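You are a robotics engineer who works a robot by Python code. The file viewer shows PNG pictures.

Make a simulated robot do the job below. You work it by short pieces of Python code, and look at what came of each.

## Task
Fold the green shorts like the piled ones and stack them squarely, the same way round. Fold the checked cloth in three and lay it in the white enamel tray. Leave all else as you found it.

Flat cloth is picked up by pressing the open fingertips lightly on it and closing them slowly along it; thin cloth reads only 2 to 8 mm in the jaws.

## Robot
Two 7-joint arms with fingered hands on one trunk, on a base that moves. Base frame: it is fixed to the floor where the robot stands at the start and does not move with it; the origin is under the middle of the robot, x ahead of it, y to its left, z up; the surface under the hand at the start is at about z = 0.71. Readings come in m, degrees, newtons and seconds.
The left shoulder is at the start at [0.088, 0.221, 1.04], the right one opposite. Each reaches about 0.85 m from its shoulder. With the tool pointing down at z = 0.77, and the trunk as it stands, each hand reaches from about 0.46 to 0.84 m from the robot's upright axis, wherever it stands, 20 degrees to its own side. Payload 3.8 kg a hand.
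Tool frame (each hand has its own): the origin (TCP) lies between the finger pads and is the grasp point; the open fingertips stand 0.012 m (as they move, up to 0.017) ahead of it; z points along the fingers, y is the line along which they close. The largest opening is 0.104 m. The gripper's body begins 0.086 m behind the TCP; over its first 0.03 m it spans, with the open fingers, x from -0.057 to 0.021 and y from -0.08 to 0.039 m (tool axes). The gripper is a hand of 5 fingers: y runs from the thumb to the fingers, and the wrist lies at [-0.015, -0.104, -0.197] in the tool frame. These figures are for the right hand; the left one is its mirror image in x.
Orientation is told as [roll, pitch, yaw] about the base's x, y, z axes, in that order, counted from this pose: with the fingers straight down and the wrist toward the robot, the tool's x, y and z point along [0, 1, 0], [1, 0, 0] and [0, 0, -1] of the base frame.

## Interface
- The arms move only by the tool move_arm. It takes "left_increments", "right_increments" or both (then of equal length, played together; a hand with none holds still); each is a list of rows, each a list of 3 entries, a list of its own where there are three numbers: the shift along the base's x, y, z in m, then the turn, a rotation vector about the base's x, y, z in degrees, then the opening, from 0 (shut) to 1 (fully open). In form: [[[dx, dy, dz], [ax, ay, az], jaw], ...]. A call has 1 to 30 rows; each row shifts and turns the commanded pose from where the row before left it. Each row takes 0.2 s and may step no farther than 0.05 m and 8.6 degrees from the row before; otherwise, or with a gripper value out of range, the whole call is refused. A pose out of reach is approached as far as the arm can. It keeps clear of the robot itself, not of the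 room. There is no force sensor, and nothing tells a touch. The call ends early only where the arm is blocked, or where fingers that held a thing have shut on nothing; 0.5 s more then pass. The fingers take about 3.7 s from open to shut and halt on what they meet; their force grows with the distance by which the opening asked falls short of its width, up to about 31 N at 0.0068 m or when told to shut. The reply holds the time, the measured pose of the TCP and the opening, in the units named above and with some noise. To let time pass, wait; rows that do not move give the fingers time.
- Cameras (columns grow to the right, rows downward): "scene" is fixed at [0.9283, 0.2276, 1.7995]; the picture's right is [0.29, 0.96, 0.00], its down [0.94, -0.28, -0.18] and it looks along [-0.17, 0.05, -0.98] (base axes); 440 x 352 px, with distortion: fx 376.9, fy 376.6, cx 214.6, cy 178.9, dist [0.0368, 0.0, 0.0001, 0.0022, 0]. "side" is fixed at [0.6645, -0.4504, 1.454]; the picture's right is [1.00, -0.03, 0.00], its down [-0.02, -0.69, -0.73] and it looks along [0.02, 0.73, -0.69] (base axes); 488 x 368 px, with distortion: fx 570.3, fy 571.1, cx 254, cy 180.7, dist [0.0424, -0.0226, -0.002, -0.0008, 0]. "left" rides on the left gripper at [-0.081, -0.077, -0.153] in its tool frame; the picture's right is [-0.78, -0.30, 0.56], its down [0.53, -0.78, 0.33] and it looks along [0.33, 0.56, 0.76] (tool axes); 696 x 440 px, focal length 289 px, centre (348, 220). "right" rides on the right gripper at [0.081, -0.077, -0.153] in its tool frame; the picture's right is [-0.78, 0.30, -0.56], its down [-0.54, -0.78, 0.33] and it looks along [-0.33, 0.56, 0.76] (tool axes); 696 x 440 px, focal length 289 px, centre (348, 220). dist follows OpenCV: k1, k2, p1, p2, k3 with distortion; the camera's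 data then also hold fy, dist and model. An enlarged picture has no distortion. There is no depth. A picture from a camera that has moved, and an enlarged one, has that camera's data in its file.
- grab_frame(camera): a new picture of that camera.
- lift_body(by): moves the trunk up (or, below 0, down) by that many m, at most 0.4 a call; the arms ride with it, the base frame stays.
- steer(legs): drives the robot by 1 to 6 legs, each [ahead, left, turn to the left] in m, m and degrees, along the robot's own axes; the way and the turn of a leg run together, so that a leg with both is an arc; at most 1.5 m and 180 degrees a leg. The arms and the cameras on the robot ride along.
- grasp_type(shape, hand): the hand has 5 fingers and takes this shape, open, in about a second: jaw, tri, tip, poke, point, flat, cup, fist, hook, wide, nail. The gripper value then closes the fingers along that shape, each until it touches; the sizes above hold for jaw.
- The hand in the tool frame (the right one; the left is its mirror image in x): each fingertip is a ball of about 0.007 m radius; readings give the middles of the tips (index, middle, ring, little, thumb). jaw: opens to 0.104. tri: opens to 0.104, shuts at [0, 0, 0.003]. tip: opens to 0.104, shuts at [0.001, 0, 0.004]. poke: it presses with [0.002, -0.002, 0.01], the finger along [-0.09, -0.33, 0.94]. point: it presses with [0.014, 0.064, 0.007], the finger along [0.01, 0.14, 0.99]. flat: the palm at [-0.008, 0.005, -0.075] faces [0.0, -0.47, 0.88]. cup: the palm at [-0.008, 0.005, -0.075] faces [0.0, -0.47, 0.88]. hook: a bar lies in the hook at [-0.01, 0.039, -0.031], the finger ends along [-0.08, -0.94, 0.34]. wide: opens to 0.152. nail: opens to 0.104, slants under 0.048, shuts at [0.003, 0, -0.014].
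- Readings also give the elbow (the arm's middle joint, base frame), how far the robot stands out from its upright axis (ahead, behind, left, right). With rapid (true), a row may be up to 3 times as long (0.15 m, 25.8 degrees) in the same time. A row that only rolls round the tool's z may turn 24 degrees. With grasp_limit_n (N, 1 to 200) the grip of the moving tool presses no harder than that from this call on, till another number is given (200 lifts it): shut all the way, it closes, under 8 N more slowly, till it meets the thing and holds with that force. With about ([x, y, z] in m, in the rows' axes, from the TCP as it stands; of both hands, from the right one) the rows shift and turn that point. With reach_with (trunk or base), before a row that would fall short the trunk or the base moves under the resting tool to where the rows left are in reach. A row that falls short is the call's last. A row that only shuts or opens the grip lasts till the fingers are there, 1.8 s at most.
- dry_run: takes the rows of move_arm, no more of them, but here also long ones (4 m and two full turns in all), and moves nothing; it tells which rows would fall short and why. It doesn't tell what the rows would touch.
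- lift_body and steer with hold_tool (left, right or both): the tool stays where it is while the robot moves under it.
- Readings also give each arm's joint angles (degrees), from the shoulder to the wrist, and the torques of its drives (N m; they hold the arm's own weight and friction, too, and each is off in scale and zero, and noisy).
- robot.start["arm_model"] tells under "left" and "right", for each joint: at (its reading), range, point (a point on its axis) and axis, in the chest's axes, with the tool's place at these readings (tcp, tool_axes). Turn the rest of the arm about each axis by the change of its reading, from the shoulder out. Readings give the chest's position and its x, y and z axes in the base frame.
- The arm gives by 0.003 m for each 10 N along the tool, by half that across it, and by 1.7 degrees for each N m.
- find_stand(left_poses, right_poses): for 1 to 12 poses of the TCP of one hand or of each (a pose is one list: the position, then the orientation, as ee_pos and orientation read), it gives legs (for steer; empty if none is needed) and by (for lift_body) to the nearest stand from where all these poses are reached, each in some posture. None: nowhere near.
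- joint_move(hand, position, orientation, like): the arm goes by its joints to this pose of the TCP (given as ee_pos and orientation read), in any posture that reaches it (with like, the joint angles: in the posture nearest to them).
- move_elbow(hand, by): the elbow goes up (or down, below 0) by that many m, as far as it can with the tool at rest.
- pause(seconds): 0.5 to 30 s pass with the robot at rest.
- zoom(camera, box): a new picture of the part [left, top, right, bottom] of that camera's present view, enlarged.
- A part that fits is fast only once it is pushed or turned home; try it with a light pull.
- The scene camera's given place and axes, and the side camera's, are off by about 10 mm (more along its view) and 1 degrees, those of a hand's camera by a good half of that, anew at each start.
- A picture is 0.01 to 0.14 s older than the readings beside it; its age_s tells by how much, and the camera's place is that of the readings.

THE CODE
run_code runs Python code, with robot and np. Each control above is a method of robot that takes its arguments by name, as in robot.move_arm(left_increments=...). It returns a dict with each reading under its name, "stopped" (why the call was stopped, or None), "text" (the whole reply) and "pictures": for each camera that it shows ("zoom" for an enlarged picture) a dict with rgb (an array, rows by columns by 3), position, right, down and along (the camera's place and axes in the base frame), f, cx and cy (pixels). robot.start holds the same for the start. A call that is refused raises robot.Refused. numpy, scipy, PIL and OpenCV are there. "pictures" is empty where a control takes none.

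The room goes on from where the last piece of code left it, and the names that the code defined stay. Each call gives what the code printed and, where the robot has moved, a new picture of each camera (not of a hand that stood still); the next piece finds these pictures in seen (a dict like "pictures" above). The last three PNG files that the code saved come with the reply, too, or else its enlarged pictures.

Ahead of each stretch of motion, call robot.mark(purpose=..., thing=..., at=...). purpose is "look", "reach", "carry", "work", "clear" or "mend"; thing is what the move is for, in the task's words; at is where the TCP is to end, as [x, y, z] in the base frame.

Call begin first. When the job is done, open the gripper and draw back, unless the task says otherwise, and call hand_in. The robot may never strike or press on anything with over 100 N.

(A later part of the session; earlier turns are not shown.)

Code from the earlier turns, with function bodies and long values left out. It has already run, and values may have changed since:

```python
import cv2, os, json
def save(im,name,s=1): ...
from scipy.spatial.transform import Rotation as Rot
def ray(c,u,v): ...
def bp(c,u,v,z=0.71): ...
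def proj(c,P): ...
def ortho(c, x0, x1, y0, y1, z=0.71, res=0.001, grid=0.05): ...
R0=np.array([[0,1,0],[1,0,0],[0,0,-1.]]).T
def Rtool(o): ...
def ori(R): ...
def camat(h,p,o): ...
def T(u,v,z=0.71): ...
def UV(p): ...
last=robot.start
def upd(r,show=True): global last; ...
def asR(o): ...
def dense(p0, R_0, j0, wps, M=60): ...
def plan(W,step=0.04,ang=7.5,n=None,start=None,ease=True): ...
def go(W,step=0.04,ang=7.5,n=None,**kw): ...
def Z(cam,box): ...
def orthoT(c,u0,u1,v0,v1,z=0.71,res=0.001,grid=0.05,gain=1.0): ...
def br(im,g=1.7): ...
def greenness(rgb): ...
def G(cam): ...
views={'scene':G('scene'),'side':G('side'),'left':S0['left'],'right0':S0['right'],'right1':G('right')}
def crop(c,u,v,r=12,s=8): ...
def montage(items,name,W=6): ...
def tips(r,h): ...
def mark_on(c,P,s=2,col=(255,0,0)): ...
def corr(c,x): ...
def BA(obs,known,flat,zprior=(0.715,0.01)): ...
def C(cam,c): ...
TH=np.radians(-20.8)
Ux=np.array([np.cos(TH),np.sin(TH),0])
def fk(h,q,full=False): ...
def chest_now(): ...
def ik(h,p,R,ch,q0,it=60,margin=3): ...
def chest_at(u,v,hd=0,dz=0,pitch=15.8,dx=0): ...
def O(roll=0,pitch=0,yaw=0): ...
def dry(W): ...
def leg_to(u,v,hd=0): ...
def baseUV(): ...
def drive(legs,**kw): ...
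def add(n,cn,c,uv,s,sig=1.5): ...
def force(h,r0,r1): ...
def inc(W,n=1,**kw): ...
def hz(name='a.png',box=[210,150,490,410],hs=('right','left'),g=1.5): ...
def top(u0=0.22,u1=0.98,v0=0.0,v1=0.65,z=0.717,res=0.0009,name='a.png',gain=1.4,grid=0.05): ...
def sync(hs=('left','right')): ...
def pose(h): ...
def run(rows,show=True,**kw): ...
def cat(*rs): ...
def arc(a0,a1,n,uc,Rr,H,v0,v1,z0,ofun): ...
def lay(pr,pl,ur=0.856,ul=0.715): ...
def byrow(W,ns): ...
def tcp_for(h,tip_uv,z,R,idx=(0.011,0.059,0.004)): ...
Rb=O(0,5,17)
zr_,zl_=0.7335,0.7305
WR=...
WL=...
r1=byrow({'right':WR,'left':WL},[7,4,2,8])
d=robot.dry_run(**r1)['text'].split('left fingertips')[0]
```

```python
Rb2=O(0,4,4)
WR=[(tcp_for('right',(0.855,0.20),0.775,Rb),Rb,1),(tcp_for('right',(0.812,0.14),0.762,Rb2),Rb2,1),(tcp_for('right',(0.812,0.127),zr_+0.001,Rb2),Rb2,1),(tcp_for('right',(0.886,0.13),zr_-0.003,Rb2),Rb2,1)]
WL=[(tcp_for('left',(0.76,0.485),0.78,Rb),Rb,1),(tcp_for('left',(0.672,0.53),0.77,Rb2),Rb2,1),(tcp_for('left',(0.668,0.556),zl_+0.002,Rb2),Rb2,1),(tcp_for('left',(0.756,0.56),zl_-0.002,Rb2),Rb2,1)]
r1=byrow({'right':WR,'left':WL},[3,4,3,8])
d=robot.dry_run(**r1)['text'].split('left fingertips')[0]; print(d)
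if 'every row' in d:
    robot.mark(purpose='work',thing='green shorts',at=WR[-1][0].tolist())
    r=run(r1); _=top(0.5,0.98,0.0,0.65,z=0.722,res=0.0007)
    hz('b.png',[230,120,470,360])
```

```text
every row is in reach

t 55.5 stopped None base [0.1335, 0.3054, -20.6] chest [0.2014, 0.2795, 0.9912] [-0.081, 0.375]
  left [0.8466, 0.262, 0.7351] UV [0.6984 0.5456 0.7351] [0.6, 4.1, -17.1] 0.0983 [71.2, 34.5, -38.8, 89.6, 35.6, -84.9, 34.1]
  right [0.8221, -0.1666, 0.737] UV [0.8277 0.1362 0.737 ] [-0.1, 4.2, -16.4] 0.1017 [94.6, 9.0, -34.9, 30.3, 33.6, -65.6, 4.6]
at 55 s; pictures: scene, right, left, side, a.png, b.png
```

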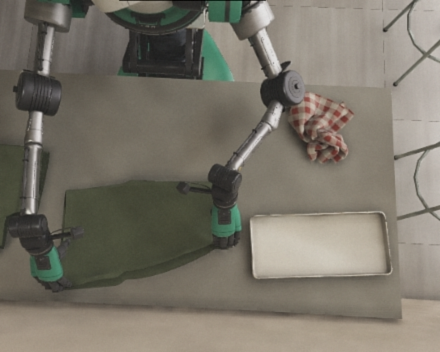

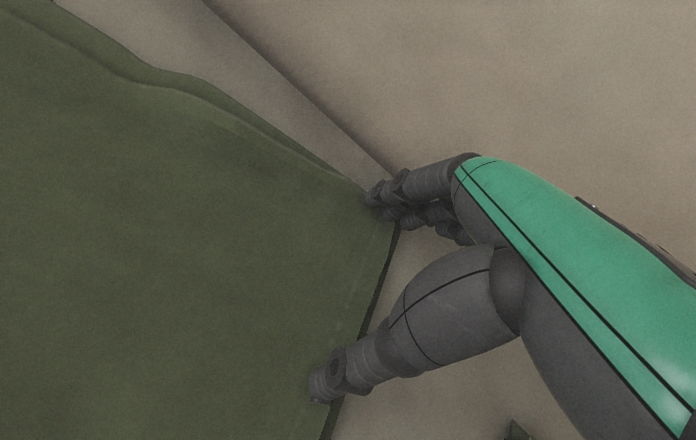

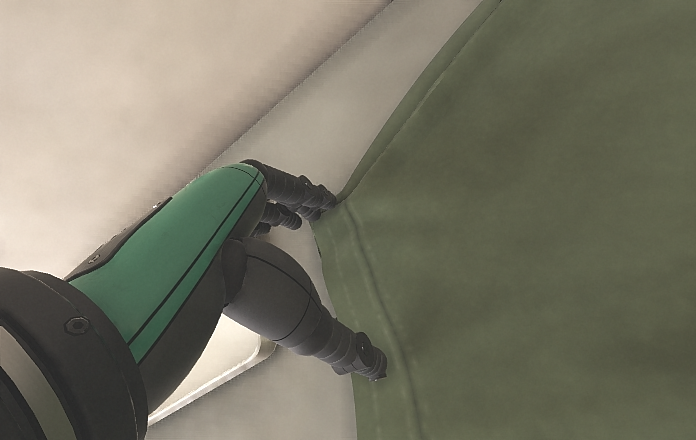

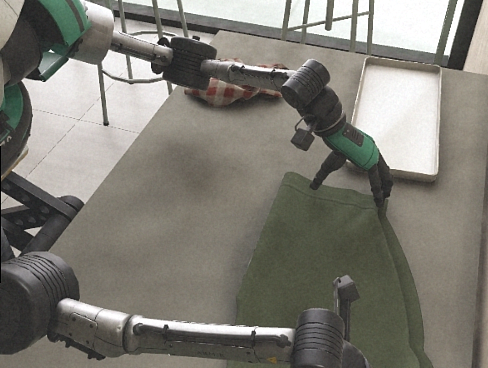

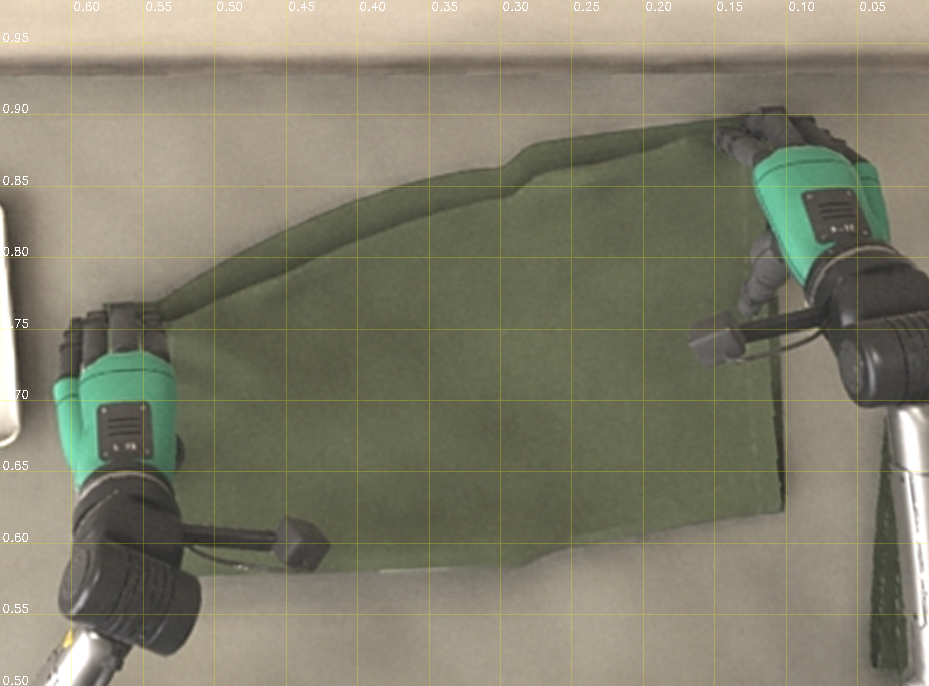

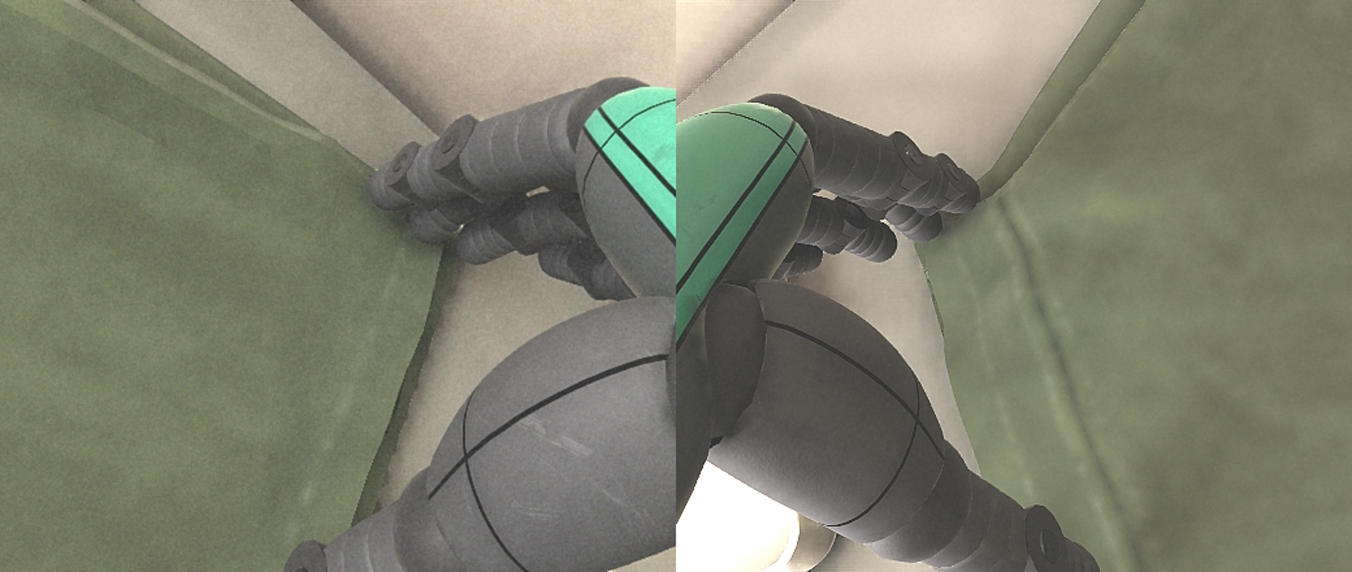

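```python
c=C('right',views['right2'])
im=br(c,2.2); c2=dict(c); c2['rgb']=im
P=[T(0.255,-0.35,0.711),T(0.255,-0.35,0.0),T(0.3,-0.3,0),T(0.3,-0.1,0),T(0.1,-0.3,0),T(0.1,-0.5,0),T(0.3,-0.5,0),T(0.5,-0.5,0),T(0.93,-0.5,0),T(0.93,-0.5,0.7),T(0.3,-0.8,0)]
save(mark_on(c2,P,1.8),'a.png')
c=C('right',views['right1']); c2=dict(c); c2['rgb']=br(c,2.2); save(mark_on(c2,P,1.8),'b.png')
```

```text
at 55 s; pictures: a.png, b.png
```

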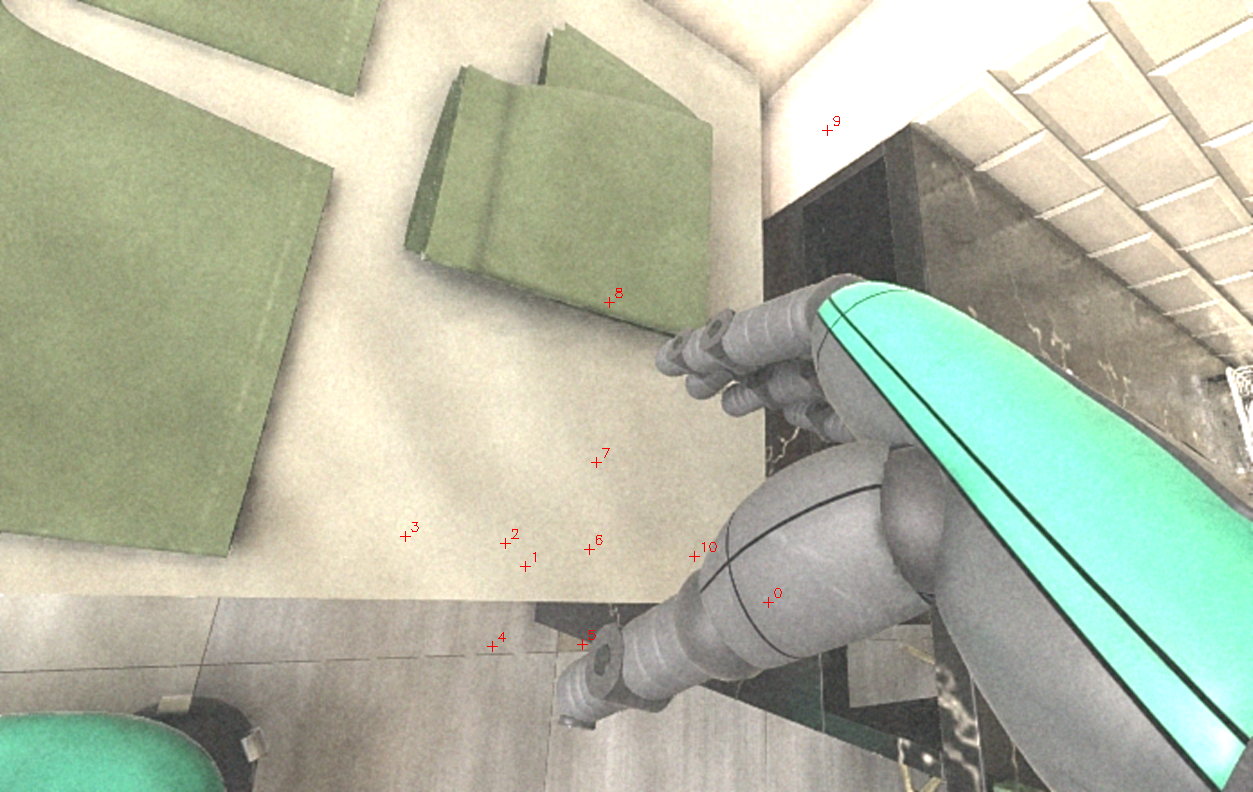

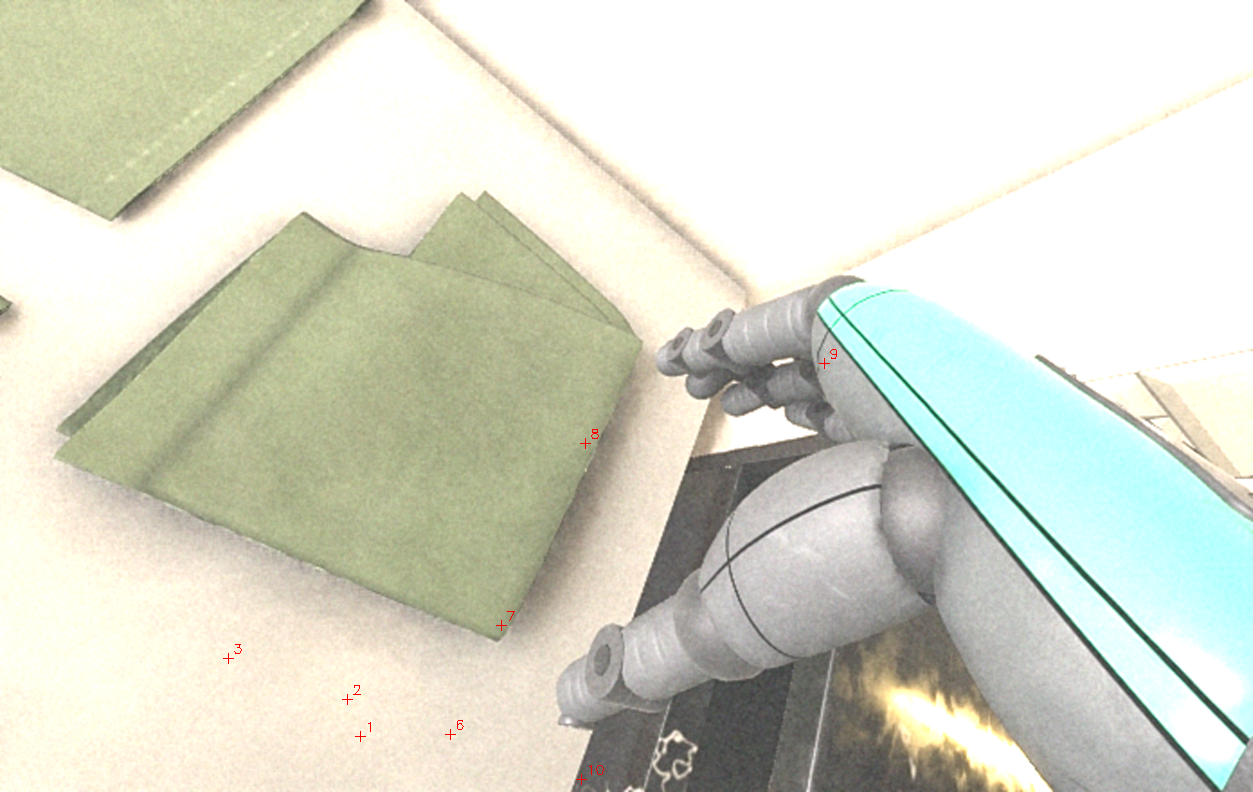

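```python
def tri(views_):
    A=np.zeros((3,3));b=np.zeros(3)
    for c,uv in views_:
        d=ray(c,*uv);d/=np.linalg.norm(d);M=np.eye(3)-np.outer(d,d);A+=M;b+=M@c['position']
    p=np.linalg.solve(A,b); return p,[np.round(proj(c,p)[0]-uv,1) for c,uv in views_]
c1=C('right',views['right1']);c2=C('right',views['right2'])
p,e=tri([(c2,np.array([913,123])/1.8),(c1,np.array([1037,355])/1.8)]);print(UV(p),e)
print('toe',UV(bp(c2,535/1.8,620/1.8,0)),UV(bp(c2,535/1.8,603/1.8,0)),'wheel',UV(bp(c2,265/1.8,745/1.8,0.05)),UV(bp(c2,178/1.8,697/1.8,0.05)),'shell',UV(bp(c2,60/1.8,712/1.8,0.2)))
def bpV(c,u,v,V):
    d=UV(ray(c,u,v));p=UV(c['position']);return p+d*(V-p[1])/d[1]
for V in(-0.39,-0.42,-0.45):
    print(V,[bpV(c2,u/1.8,v/1.8,V) for u,v in[(913,123),(765,218),(935,600),(945,790),(700,688),(890,760)]],bpV(c1,690/1.8,458/1.8,V),bpV(c1,818/1.8,436/1.8,V))
```

```text
[ 0.5939 -0.2262  1.0155] [array([ 39. , -47.4]), array([-94.8,  58.6])]
toe [ 0.1475 -0.387   0.    ] [ 0.181 -0.383  0.   ] wheel [-0.0226  0.0525  0.05  ] [0.0513 0.1766 0.05  ] shell [0.0766 0.2658 0.2   ]
-0.39 [array([ 0.73  , -0.39  ,  0.8847]), array([ 0.7396, -0.39  ,  0.6774]), array([ 0.2717, -0.39  ,  0.8561]), array([ 0.1381, -0.39  ,  0.8486]), array([ 0.1415, -0.39  ,  0.555 ]), array([ 0.1438, -0.39  ,  0.8049])] [ 0.7366 -0.39    0.6518] [ 0.7326 -0.39    0.8295]
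-0.42 [array([ 0.7595, -0.42  ,  0.8691]), array([ 0.7698, -0.42  ,  0.6478]), array([ 0.2703, -0.42  ,  0.8385]), array([ 0.1278, -0.42  ,  0.8305]), array([ 0.1313, -0.42  ,  0.5171]), array([ 0.1338, -0.42  ,  0.7839])] [ 0.7601 -0.42    0.6031] [ 0.7557 -0.42    0.7994]
-0.45 [array([ 0.7891, -0.45  ,  0.8534]), array([ 0.8   , -0.45  ,  0.6182]), array([ 0.269 , -0.45  ,  0.8209]), array([ 0.1175, -0.45  ,  0.8124]), array([ 0.1212, -0.45  ,  0.4793]), array([ 0.1239, -0.45  ,  0.7628])] [ 0.7835 -0.45    0.5544] [ 0.7787 -0.45    0.7693]
at 55 s; pictures: none, as the robot has not moved
```

```python
def chest_tr(u,v,tr,hd=0):
    k=-tr/0.05
    return chest_at(u,v,hd,dz=-0.059*k,pitch=15.8+5.1*k,dx=0.027*k)
def Ot(yaw,pitch=0,roll=0):  # yaw about z, then pitch and roll about the hand's own axes
    return Rot.from_euler('z',yaw+np.degrees(TH),degrees=True).as_matrix()@Rot.from_euler('y',pitch,degrees=True).as_matrix()@Rot.from_euler('x',roll,degrees=True).as_matrix()@R0
qn={h:np.array(last[h+'_joint angles']) for h in('left','right')}
for (u,v,tr) in[(0.0165,0.333,-0.05),(0.0165,0.333,-0.1),(0.0165,0.333,-0.12),(0.04,0.37,-0.05),(0.04,0.37,-0.1)]:
    ch=chest_tr(u,v,tr); out=[]
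    for yaw,roll in[(40,0),(50,0),(50,-8),(60,-8)]:
        q,e,el=ik('right',T(0.83,0.313,0.727),Ot(yaw,1,roll),ch,qn['right']); out.append((yaw,roll,round(e,3),int(q[3])))
    q,e,el=ik('left',T(0.62,0.302,0.725),Ot(-85,-2),ch,qn['left'])
    print(u,v,tr,out,'L',round(e,3),q.round(),UV(el))
print(UV(Ot(50,1,-8)@np.array([-0.015,-0.104,-0.197])),UV(Ot(50,1,0)@np.array([-0.015,-0.104,-0.197])))
for (u,v,tr) in[(0.0,0.0,0.0),(0.03,-0.02,0.0),(0.03,-0.02,0.06)]:
    ch=chest_tr(u,v,tr)
    for V,z in[(0.02,1.0),(-0.1,0.88),(-0.235,0.755)]:
        q,e,el=ik('right',T(0.74,V,z),Ot(50,0,0),ch,qn['right']); q2,e2,el2=ik('left',T(0.535,V,z),Ot(-85,0),ch,qn['left'])
        print(u,v,tr,V,'R',round(e,3),q.round(),UV(el).round(2),'L',round(e2,3),q2.round())
```

```text
0.0165 0.333 -0.05 [(40, 0, np.float64(0.034), 6), (50, 0, np.float64(0.046), 5), (50, -8, np.float64(0.026), 25), (60, -8, np.float64(0.036), 25)] L 0.0 [ 78.  16. -50.  77.  76. -78. -41.] [0.3769 0.6145 0.8372]
0.0165 0.333 -0.1 [(40, 0, np.float64(0.0), 12), (50, 0, np.float64(0.014), 26), (50, -8, np.float64(0.0), 25), (60, -8, np.float64(0.006), 5)] L 0.0 [ 85.  17. -46.  86.  76. -84. -33.] [0.4064 0.6212 0.7855]
0.0165 0.333 -0.12 [(40, 0, np.float64(0.0), 30), (50, 0, np.float64(0.003), 11), (50, -8, np.float64(0.0), 35), (60, -8, np.float64(0.0), 23)] L 0.0 [ 88.  17. -44.  89.  77. -87. -30.] [0.4194 0.6214 0.7665]
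0.04 0.37 -0.05 [(40, 0, np.float64(0.0), 20), (50, 0, np.float64(0.013), 25), (50, -8, np.float64(0.0), 28), (60, -8, np.float64(0.003), 13)] L 0.0 [ 77.  14. -52.  81.  73. -76. -35.] [0.4    0.6381 0.8315]
0.04 0.37 -0.1 [(40, 0, np.float64(0.0), 46), (50, 0, np.float64(0.0), 37), (50, -8, np.float64(0.0), 49), (60, -8, np.float64(0.0), 42)] L 0.0 [ 84.  14. -48.  89.  74. -83. -27.] [0.4313 0.6424 0.781 ]
[-0.0743 -0.0689  0.199 ] [-0.0531 -0.0867  0.1988]
0.0 0.0 0.0 0.02 R 0.017 [109.  -7. -33.  25.  52. -80. -26.] [ 0.35 -0.14  1.12] L 0.0 [  90.   20.  -39.   86.   87. -100.  -25.]
0.0 0.0 0.0 -0.1 R 0.0 [ 91.   8. -31.  40.  55. -79. -35.] [ 0.37 -0.25  0.99] L 0.0 [ 82.   8. -51.  82.  74. -85. -25.]
0.0 0.0 0.0 -0.235 R 0.0 [ 84.  17. -28.  28.  62. -71. -57.] [ 0.36 -0.29  0.96] L 0.0 [ 78. -13. -61.  52.  66. -66. -32.]
0.03 -0.02 0.0 0.02 R 0.0 [108.  -9. -32.  28.  52. -81. -23.] [ 0.4  -0.18  1.08] L 0.0 [  87.   25.  -37.   95.   89. -101.  -21.]
0.03 -0.02 0.0 -0.1 R 0.0 [ 84.  11. -32.  57.  55. -82. -26.] [ 0.39 -0.28  0.96] L 0.0 [ 78.  13. -50.  93.  74. -86. -20.]
0.03 -0.02 0.0 -0.235 R 0.0 [ 73.  23. -28.  52.  62. -74. -45.] [ 0.36 -0.34  0.91] L 0.0 [ 74.  -6. -62.  68.  63. -69. -25.]
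0.03 -0.02 0.06 0.02 R 0.011 [105. -15. -33.   5.  55. -68. -35.] [ 0.37 -0.18  1.13] L 0.0 [ 75.  27. -42.  92.  86. -93. -30.]
0.03 -0.02 0.06 -0.1 R 0.0 [ 79.   6. -33.  38.  55. -71. -37.] [ 0.36 -0.26  1.04] L 0.0 [ 69.  14. -55.  84.  73. -78. -29.]
0.03 -0.02 0.06 -0.235 R 0.007 [ 76.  12. -31.  18.  67. -62. -64.] [ 0.37 -0.27  1.05] L 0.0 [ 67. -11. -65.  49.  68. -59. -38.]
at 55 s; pictures: none, as the robot has not moved
```

```python
WR=[(T(0.815,0.15,0.785),O(0,0,10),0.9),(T(0.79,0.273,0.81),Ot(50,0,0),0.6)]
WL=[(T(0.685,0.53,0.785),O(0,2,-6),0.9),(T(0.597,0.264,0.81),Ot(-85,-2),0.6)]
r1=plan({'right':WR,'left':WL},step=0.035,ang=7.5)
d=robot.dry_run(**r1)['text'].split('left fingertips')[0]; print(d)
if 'every row' in d:
    robot.mark(purpose='reach',thing='green shorts',at=T(0.83,0.313,0.727).tolist())
    r=run(r1); print(UV(r['left_elbow']),UV(r['right_elbow']))
    if not r['stopped']:
        r=drive([leg_to(0.04,0.372)]); r=upd(robot.lift_body(by=-0.04)); sync(); print(UV(r['left_elbow']),UV(r['right_elbow']))
        _=top(0.5,0.98,0.0,0.65,z=0.72,res=0.0007)
```

```text
every row is in reach

t 58.8 stopped None base [0.1335, 0.3054, -20.6] chest [0.2018, 0.2795, 0.9908] [-0.081, 0.375]
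  left [0.6522, 0.0355, 0.8082] UV [0.5971 0.2648 0.8082] [0.3, -1.9, -106.2] 0.0628 [83.3, 10.8, -45.8, 81.8, 73.8, -85.8, -30.7]
  right [0.8358, -0.0259, 0.8079] UV [0.7905 0.2726 0.8079] [0.0, 0.2, 29.3] 0.0605 [99.6, 1.4, -30.1, 30.9, 52.3, -75.1, -35.9]
[0.3936 0.5882 0.8598] [0.4178 0.1191 0.9439]
t 60.3 stopped None base [0.1663, 0.3342, -21.2] chest [0.2377, 0.3083, 0.9909] [-0.081, 0.376]
  left [0.6871, 0.0621, 0.8087] UV [0.6203 0.302  0.8087] [0.3, -2.0, -106.3] 0.0628 [83.2, 10.9, -45.7, 81.9, 73.8, -85.7, -30.6]
  right [0.8702, -0.0006, 0.8085] UV [0.8137 0.3085 0.8085] [-0.1, 0.1, 29.0] 0.0635 [99.5, 1.4, -30.1, 31.0, 52.3, -75.1, -35.9]
baseUV [ 0.0368  0.3715 -0.4   ]
t 61.5 stopped None base [0.1661, 0.3342, -21.2] chest [0.2568, 0.3009, 0.9422] [-0.041, 0.416]
  left [0.6864, 0.062, 0.7704] UV [0.6196 0.3017 0.7704] [0.6, -2.1, -106.3] 0.0628 [82.9, 7.5, -38.7, 87.6, 67.3, -92.4, -28.5]
  right [0.87, 0.0001, 0.7707] UV [0.8133 0.309  0.7707] [0.1, 0.1, 28.8] 0.0635 [96.8, 0.4, -18.1, 45.5, 40.0, -83.8, -32.6]
[0.4295 0.6123 0.787 ] [0.454  0.1565 0.8568]
at 61 s; pictures: scene, right, left, side, a.png
```

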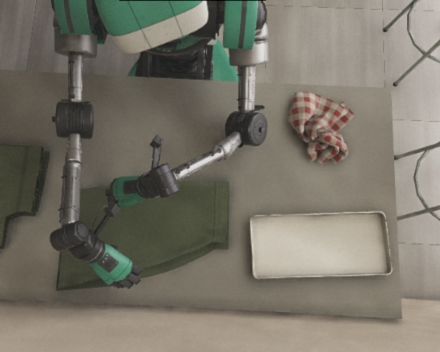

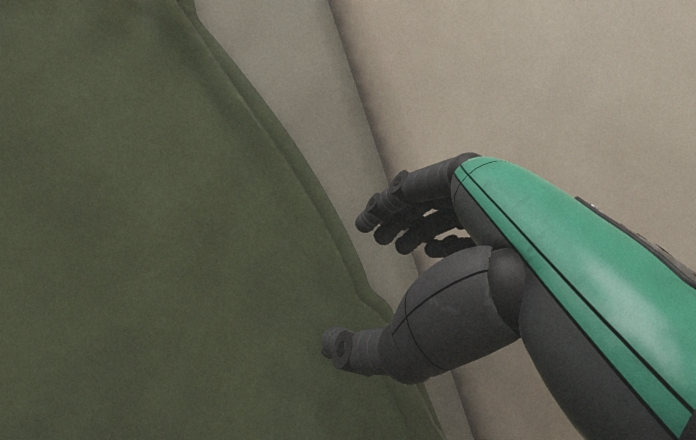

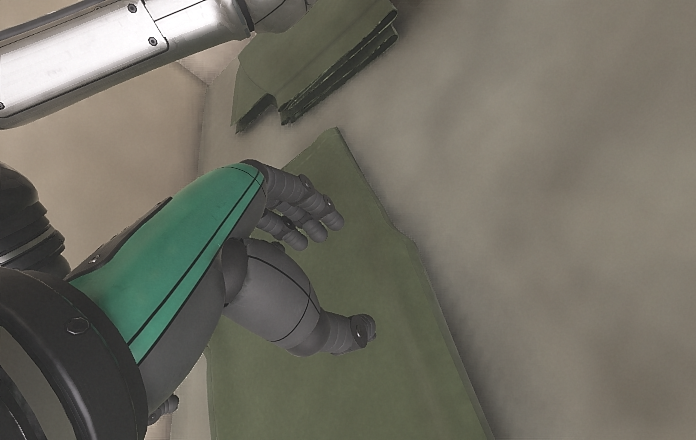

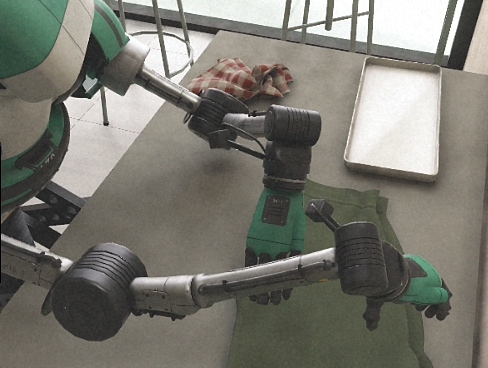

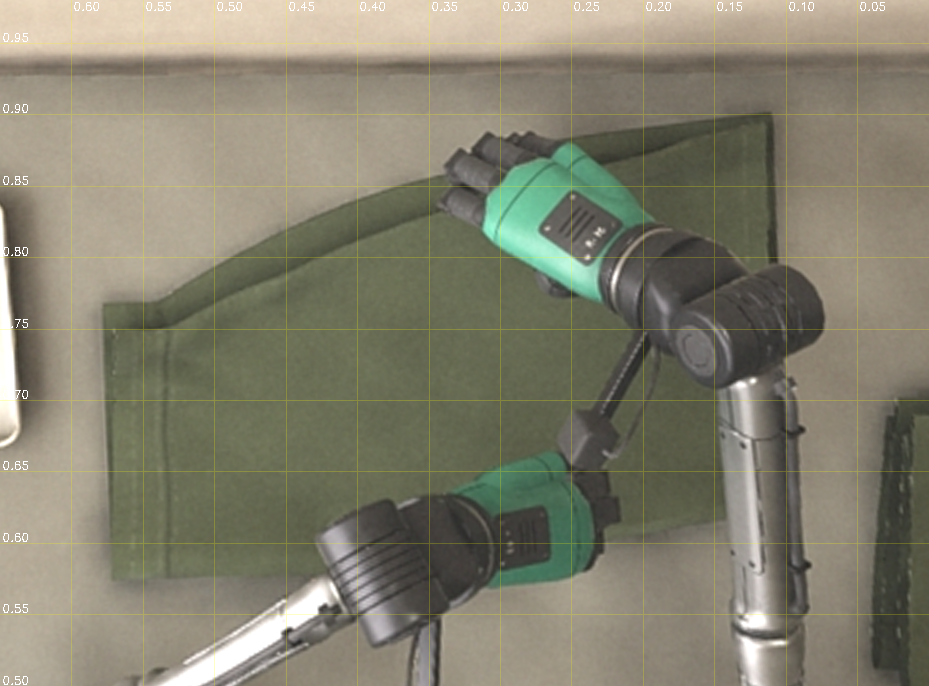

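```python
cR_=C('right',Z('right',[230,130,470,400])); cL_=C('left',Z('left',[260,130,500,400]))
def land(h,p,R,z=0.717):
    P=np.array(p)+np.array(last[h+'_fingertips'])@R.T; P[:,2]=z; return P
gR=T(0.828,0.313,0.729); gL=T(0.617,0.303,0.727)
PR=land('right',gR,Ot(50,1)); PL=land('left',gL,Ot(-85,-2))
print([UV(p)[:2] for p in PR],[UV(p)[:2] for p in PL]); print(last['right_fingertips'],last['left_fingertips'])
a_=orthoT(cR_,0.76,0.9,0.24,0.42,z=0.717,res=0.00025,grid=0.02,gain=1.9)
for i,p in enumerate(PR):
    u,v,_=UV(p); cv2.circle(a_,(int((0.42-v)/0.00025),int((0.9-u)/0.00025)),28,(255,0,0),1)
b_=orthoT(cL_,0.55,0.69,0.22,0.40,z=0.719,res=0.00025,grid=0.02,gain=1.4)
for i,p in enumerate(PL):
    u,v,_=UV(p); cv2.circle(b_,(int((0.40-v)/0.00025),int((0.69-u)/0.00025)),28,(255,0,0),1)
save(a_,'a.png');save(b_,'b.png')
```

```text
[array([0.8479, 0.3466]), array([0.8601, 0.3347]), array([0.8747, 0.325 ]), array([0.8871, 0.3169]), array([0.8023, 0.283 ])] [array([0.6136, 0.2644]), array([0.6308, 0.2658]), array([0.647 , 0.2667]), array([0.6606, 0.2699]), array([0.6132, 0.3422])]
[[0.0063, 0.0386, 0.0039], [-0.0106, 0.0373, 0.0037], [-0.0281, 0.0392, 0.0002], [-0.0428, 0.0408, -0.0125], [0.0004, -0.0394, 0.0031]] [[-0.0067, 0.038, 0.0042], [0.0105, 0.0381, 0.0042], [0.0267, 0.0388, 0.0012], [0.0405, 0.0372, -0.0114], [-0.0004, -0.0395, 0.0032]]
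at 61 s; pictures: a.png, b.png
```

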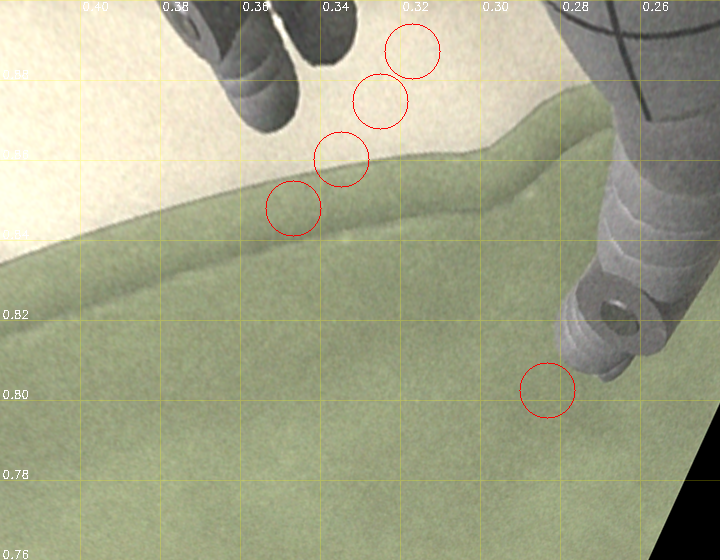

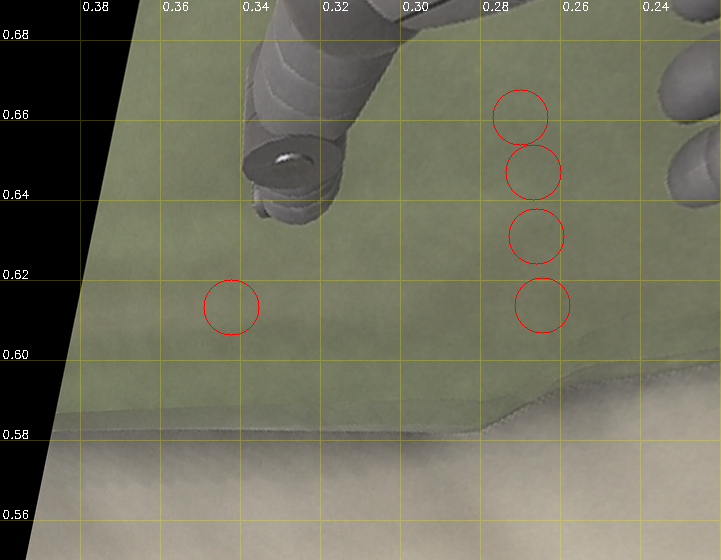

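```python
robot.mark(purpose='reach',thing='green shorts',at=T(0.826,0.313,0.725).tolist())
r=upd(robot.move_elbow(hand='left',by=0.05)); print(UV(r['left_elbow']))
r0=r
W={'right':[(T(0.824,0.312,0.745),Ot(50,0.5),0.6),(T(0.826,0.313,0.7255),Ot(50,0.5),0.6)],'left':[(T(0.617,0.303,0.745),Ot(-85,-2),0.6),(T(0.617,0.303,0.7245),Ot(-85,-2),0.6)]}
r=run(byrow(W,[2,3])); print(UV(r['left_elbow']),UV(r['right_elbow']))
for h in('left','right'): print(h,force(h,r0,r))
hz(box=[230,150,470,390])
```

```text
t 62.6 stopped None base [0.1662, 0.3342, -21.2] chest [0.258, 0.3006, 0.9422] [-0.041, 0.416]
  left [0.6875, 0.0624, 0.7683] UV [0.6205 0.3025 0.7683] [0.4, -1.9, -106.3] 0.0628 [94.0, 17.8, -55.5, 87.5, 82.6, -79.4, -25.1]
  right [0.8702, -0.0001, 0.7681] UV [0.8135 0.3089 0.7681] [0.2, 0.2, 28.9] 0.0635 [96.5, 0.5, -18.2, 45.6, 40.0, -83.7, -32.6]
[0.4435 0.6573 0.8359]
t 64.1 stopped None base [0.1662, 0.3342, -21.2] chest [0.2566, 0.301, 0.9426] [-0.041, 0.416]
  left [0.6847, 0.0645, 0.7239] UV [0.6172 0.3034 0.7239] [-0.3, -1.9, -105.8] 0.0625 [89.1, 18.8, -56.9, 88.2, 80.4, -76.1, -26.6]
  right [0.8831, -0.0009, 0.7263] UV [0.8259 0.3128 0.7263] [-0.3, 0.6, 29.4] 0.064 [97.1, -1.4, -18.6, 36.3, 39.8, -76.9, -37.5]
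[0.4328 0.6629 0.8141] [0.4546 0.1662 0.8598]
left (array([ 0.1778, -0.0298,  2.7697]), array([-0.84, -0.03, -1.49, -0.3 , -0.21, -0.31,  0.1 ]))
right (array([-1.732 , -0.0943,  5.4109]), array([-2.88,  0.05, -1.42, -2.2 , -0.32, -0.05, -0.14]))
at 64 s; pictures: scene, right, left, side, a.png
```

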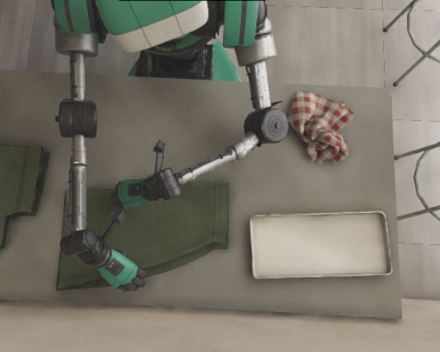

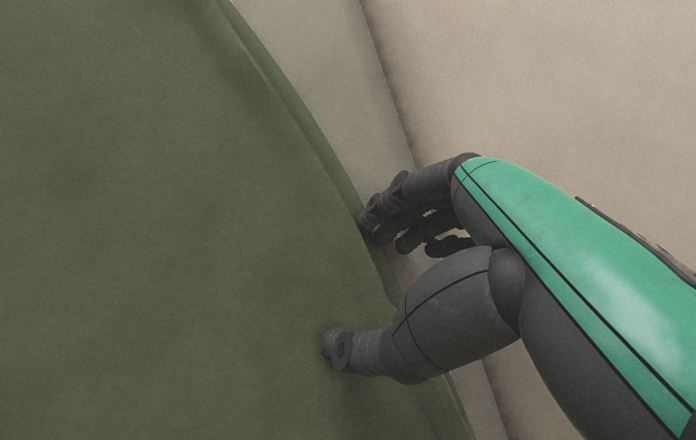

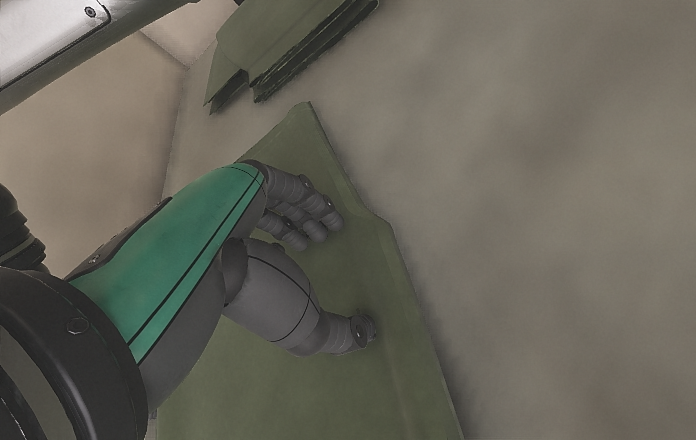

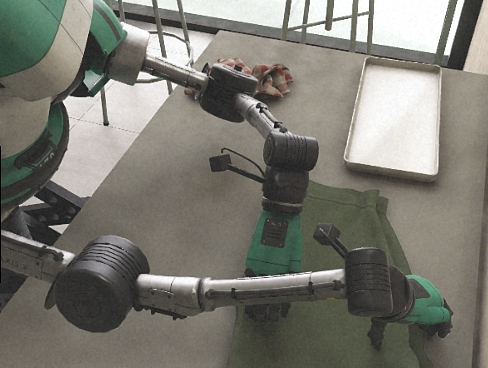

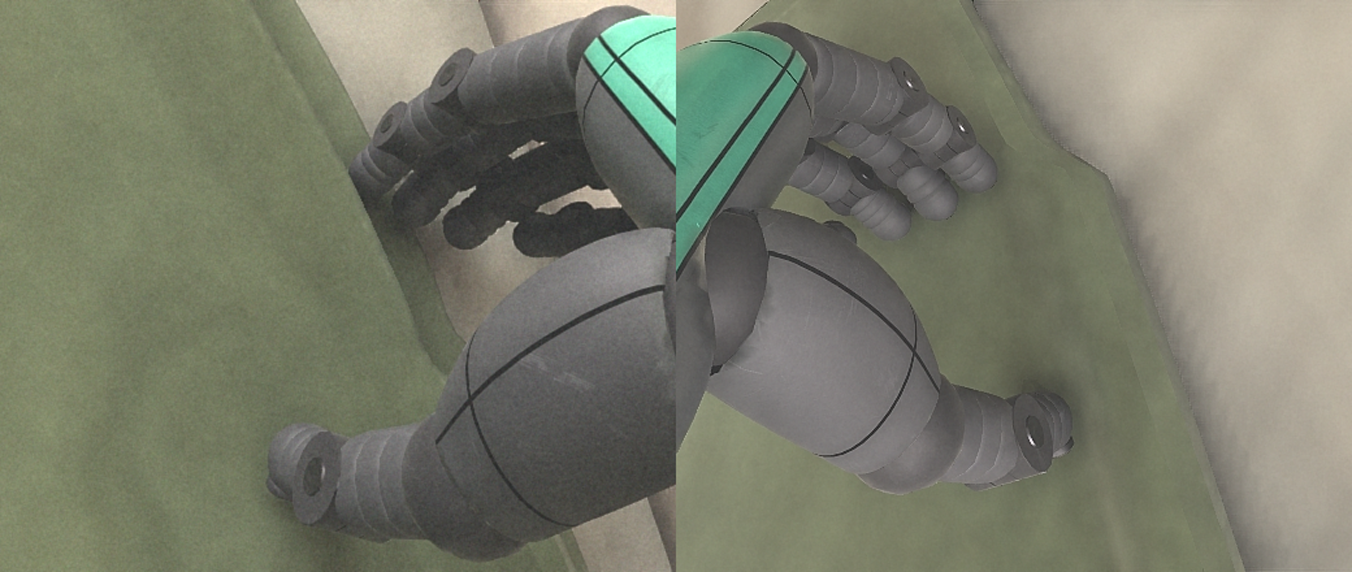

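```python
robot.mark(purpose='work',thing='green shorts',at=T(0.814,0.313,0.724).tolist())
js=np.linspace(0.6,0,13)[1:]
rl=[[[0,0,-0.0028],[0,0,0],0.6]]+[[[0,0,0],[0,0,0],float(j)] for j in js]+[[[0,0,0],[0,0,0],0]]
rr=[[[0,0,-0.001],[0,0,0],0.6]]+[[(-0.001*Ux).tolist(),[0,0,0],float(j)] for j in js]+[[[0,0,0],[0,0,0],0]]
r=run({'left_increments':rl,'right_increments':rr})
for h in('left','right'): print(h,r[h+'_fingertips'],force(h,r0,r))
hz('b.png',box=[230,150,470,390]); _=top(0.5,0.98,0.0,0.65,z=0.72,res=0.0007)
```

```text
t 72.0 stopped None base [0.1662, 0.3342, -21.2] chest [0.2565, 0.3011, 0.9424] [-0.041, 0.416]
  left [0.6843, 0.0638, 0.7235] UV [0.617  0.3026 0.7235] [-0.2, -2.3, -105.9] 0.0103 [88.9, 18.9, -56.8, 88.3, 80.3, -75.8, -26.8]
  right [0.8723, 0.0047, 0.7257] UV [0.8138 0.3142 0.7257] [-0.3, 0.4, 29.4] 0.0045 [92.6, 0.0, -18.8, 45.1, 39.4, -79.8, -34.7]
left [[-0.0014, 0.014, 0.0023], [0.0112, 0.0124, 0.0036], [0.0277, 0.011, 0.0014], [0.0436, 0.0117, -0.0122], [0.0019, -0.003, -0.0004]] (array([-0.1841, -1.5279,  5.9024]), array([-2.46,  1.13, -2.54, -1.11, -0.5 , -0.88,  0.04]))
right [[0.0034, 0.011, 0.0034], [-0.0121, 0.0109, 0.005], [-0.0279, 0.0045, 0.001], [-0.0427, 0.0068, -0.0114], [-0.0047, 0.0039, -0.0036]] (array([-1.12  ,  1.2707,  4.9354]), array([-2.92,  0.91, -0.5 , -1.69, -0.64, -0.13, -0.11]))
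at 72 s; pictures: scene, right, left, side, b.png, a.png
```

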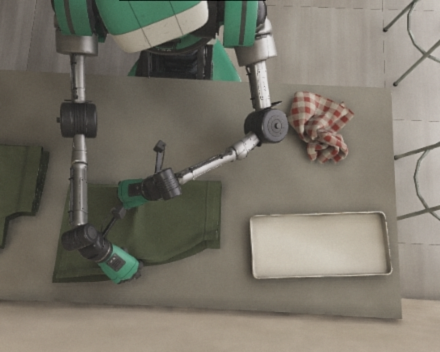

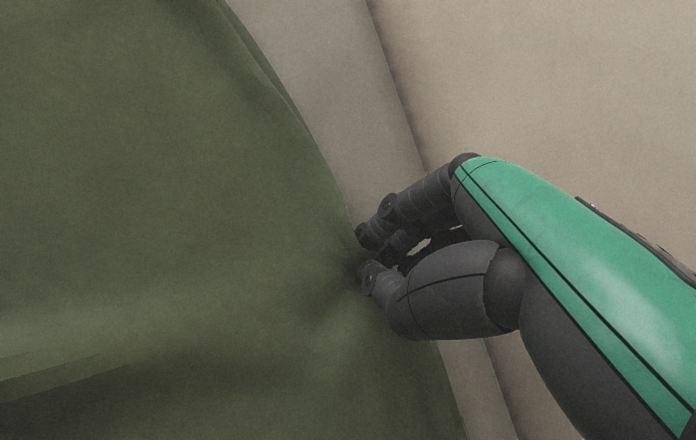

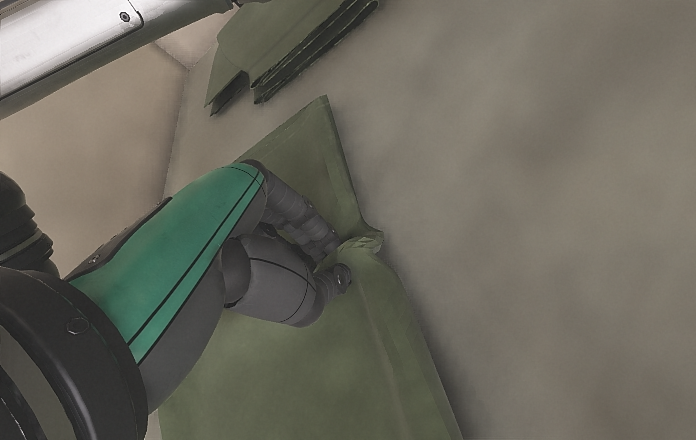

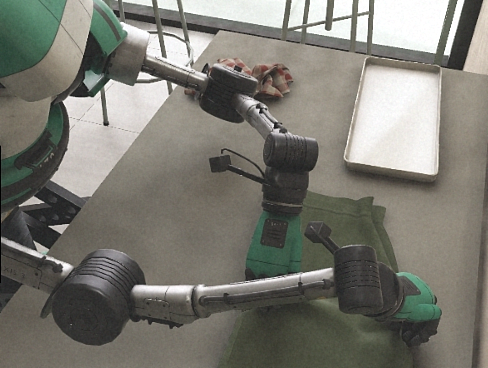

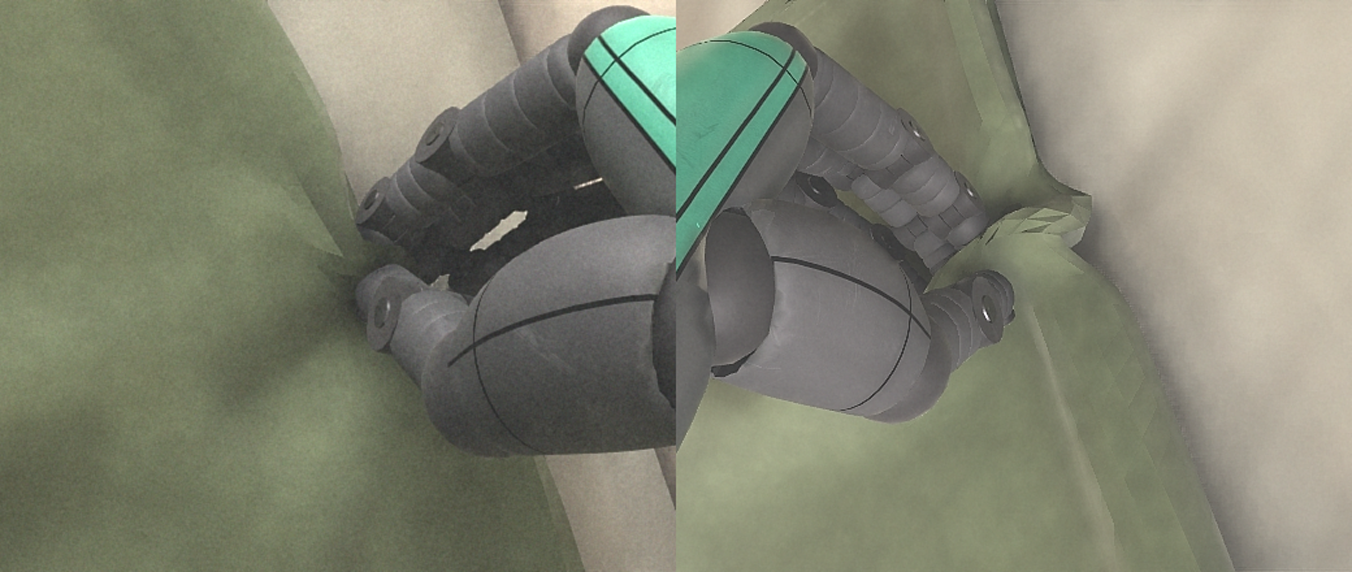

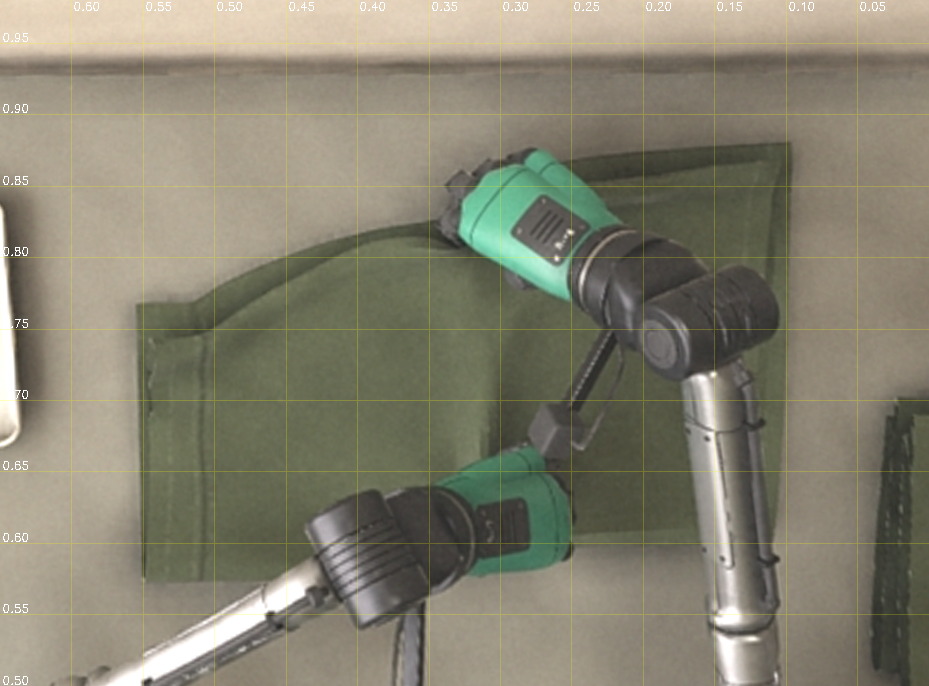

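```python
robot.mark(purpose='carry',thing='green shorts',at=T(0.74,-0.235,0.755).tolist())
r=inc({'left':([0,0,0.055],0),'right':(np.array([0,0,0.055])-0.002*Ux,0)},n=5)
save(br(Z('scene',[70,215,190,305]),1.7),'a.png',2.2)
save(br(Z('side',[330,250,488,368]),1.4),'b.png',2)
save(br(Z('right',[250,120,490,400]),1.9),'c.png',1.5)
```

```text
t 74.5 stopped None base [0.1663, 0.3342, -21.2] chest [0.258, 0.3005, 0.9422] [-0.041, 0.416]
  left [0.6853, 0.0648, 0.7747] UV [0.6176 0.3039 0.7747] [-0.4, -2.0, -105.9] 0.006 [93.8, 17.5, -54.1, 87.9, 82.6, -80.8, -24.0]
  right [0.8708, 0.004, 0.7761] UV [0.8126 0.313  0.7761] [-0.2, 0.6, 29.4] 0.001 [97.6, -0.2, -18.2, 45.1, 39.6, -84.5, -32.7]
at 75 s; pictures: scene, right, left, side, a.png, b.png, c.png
```

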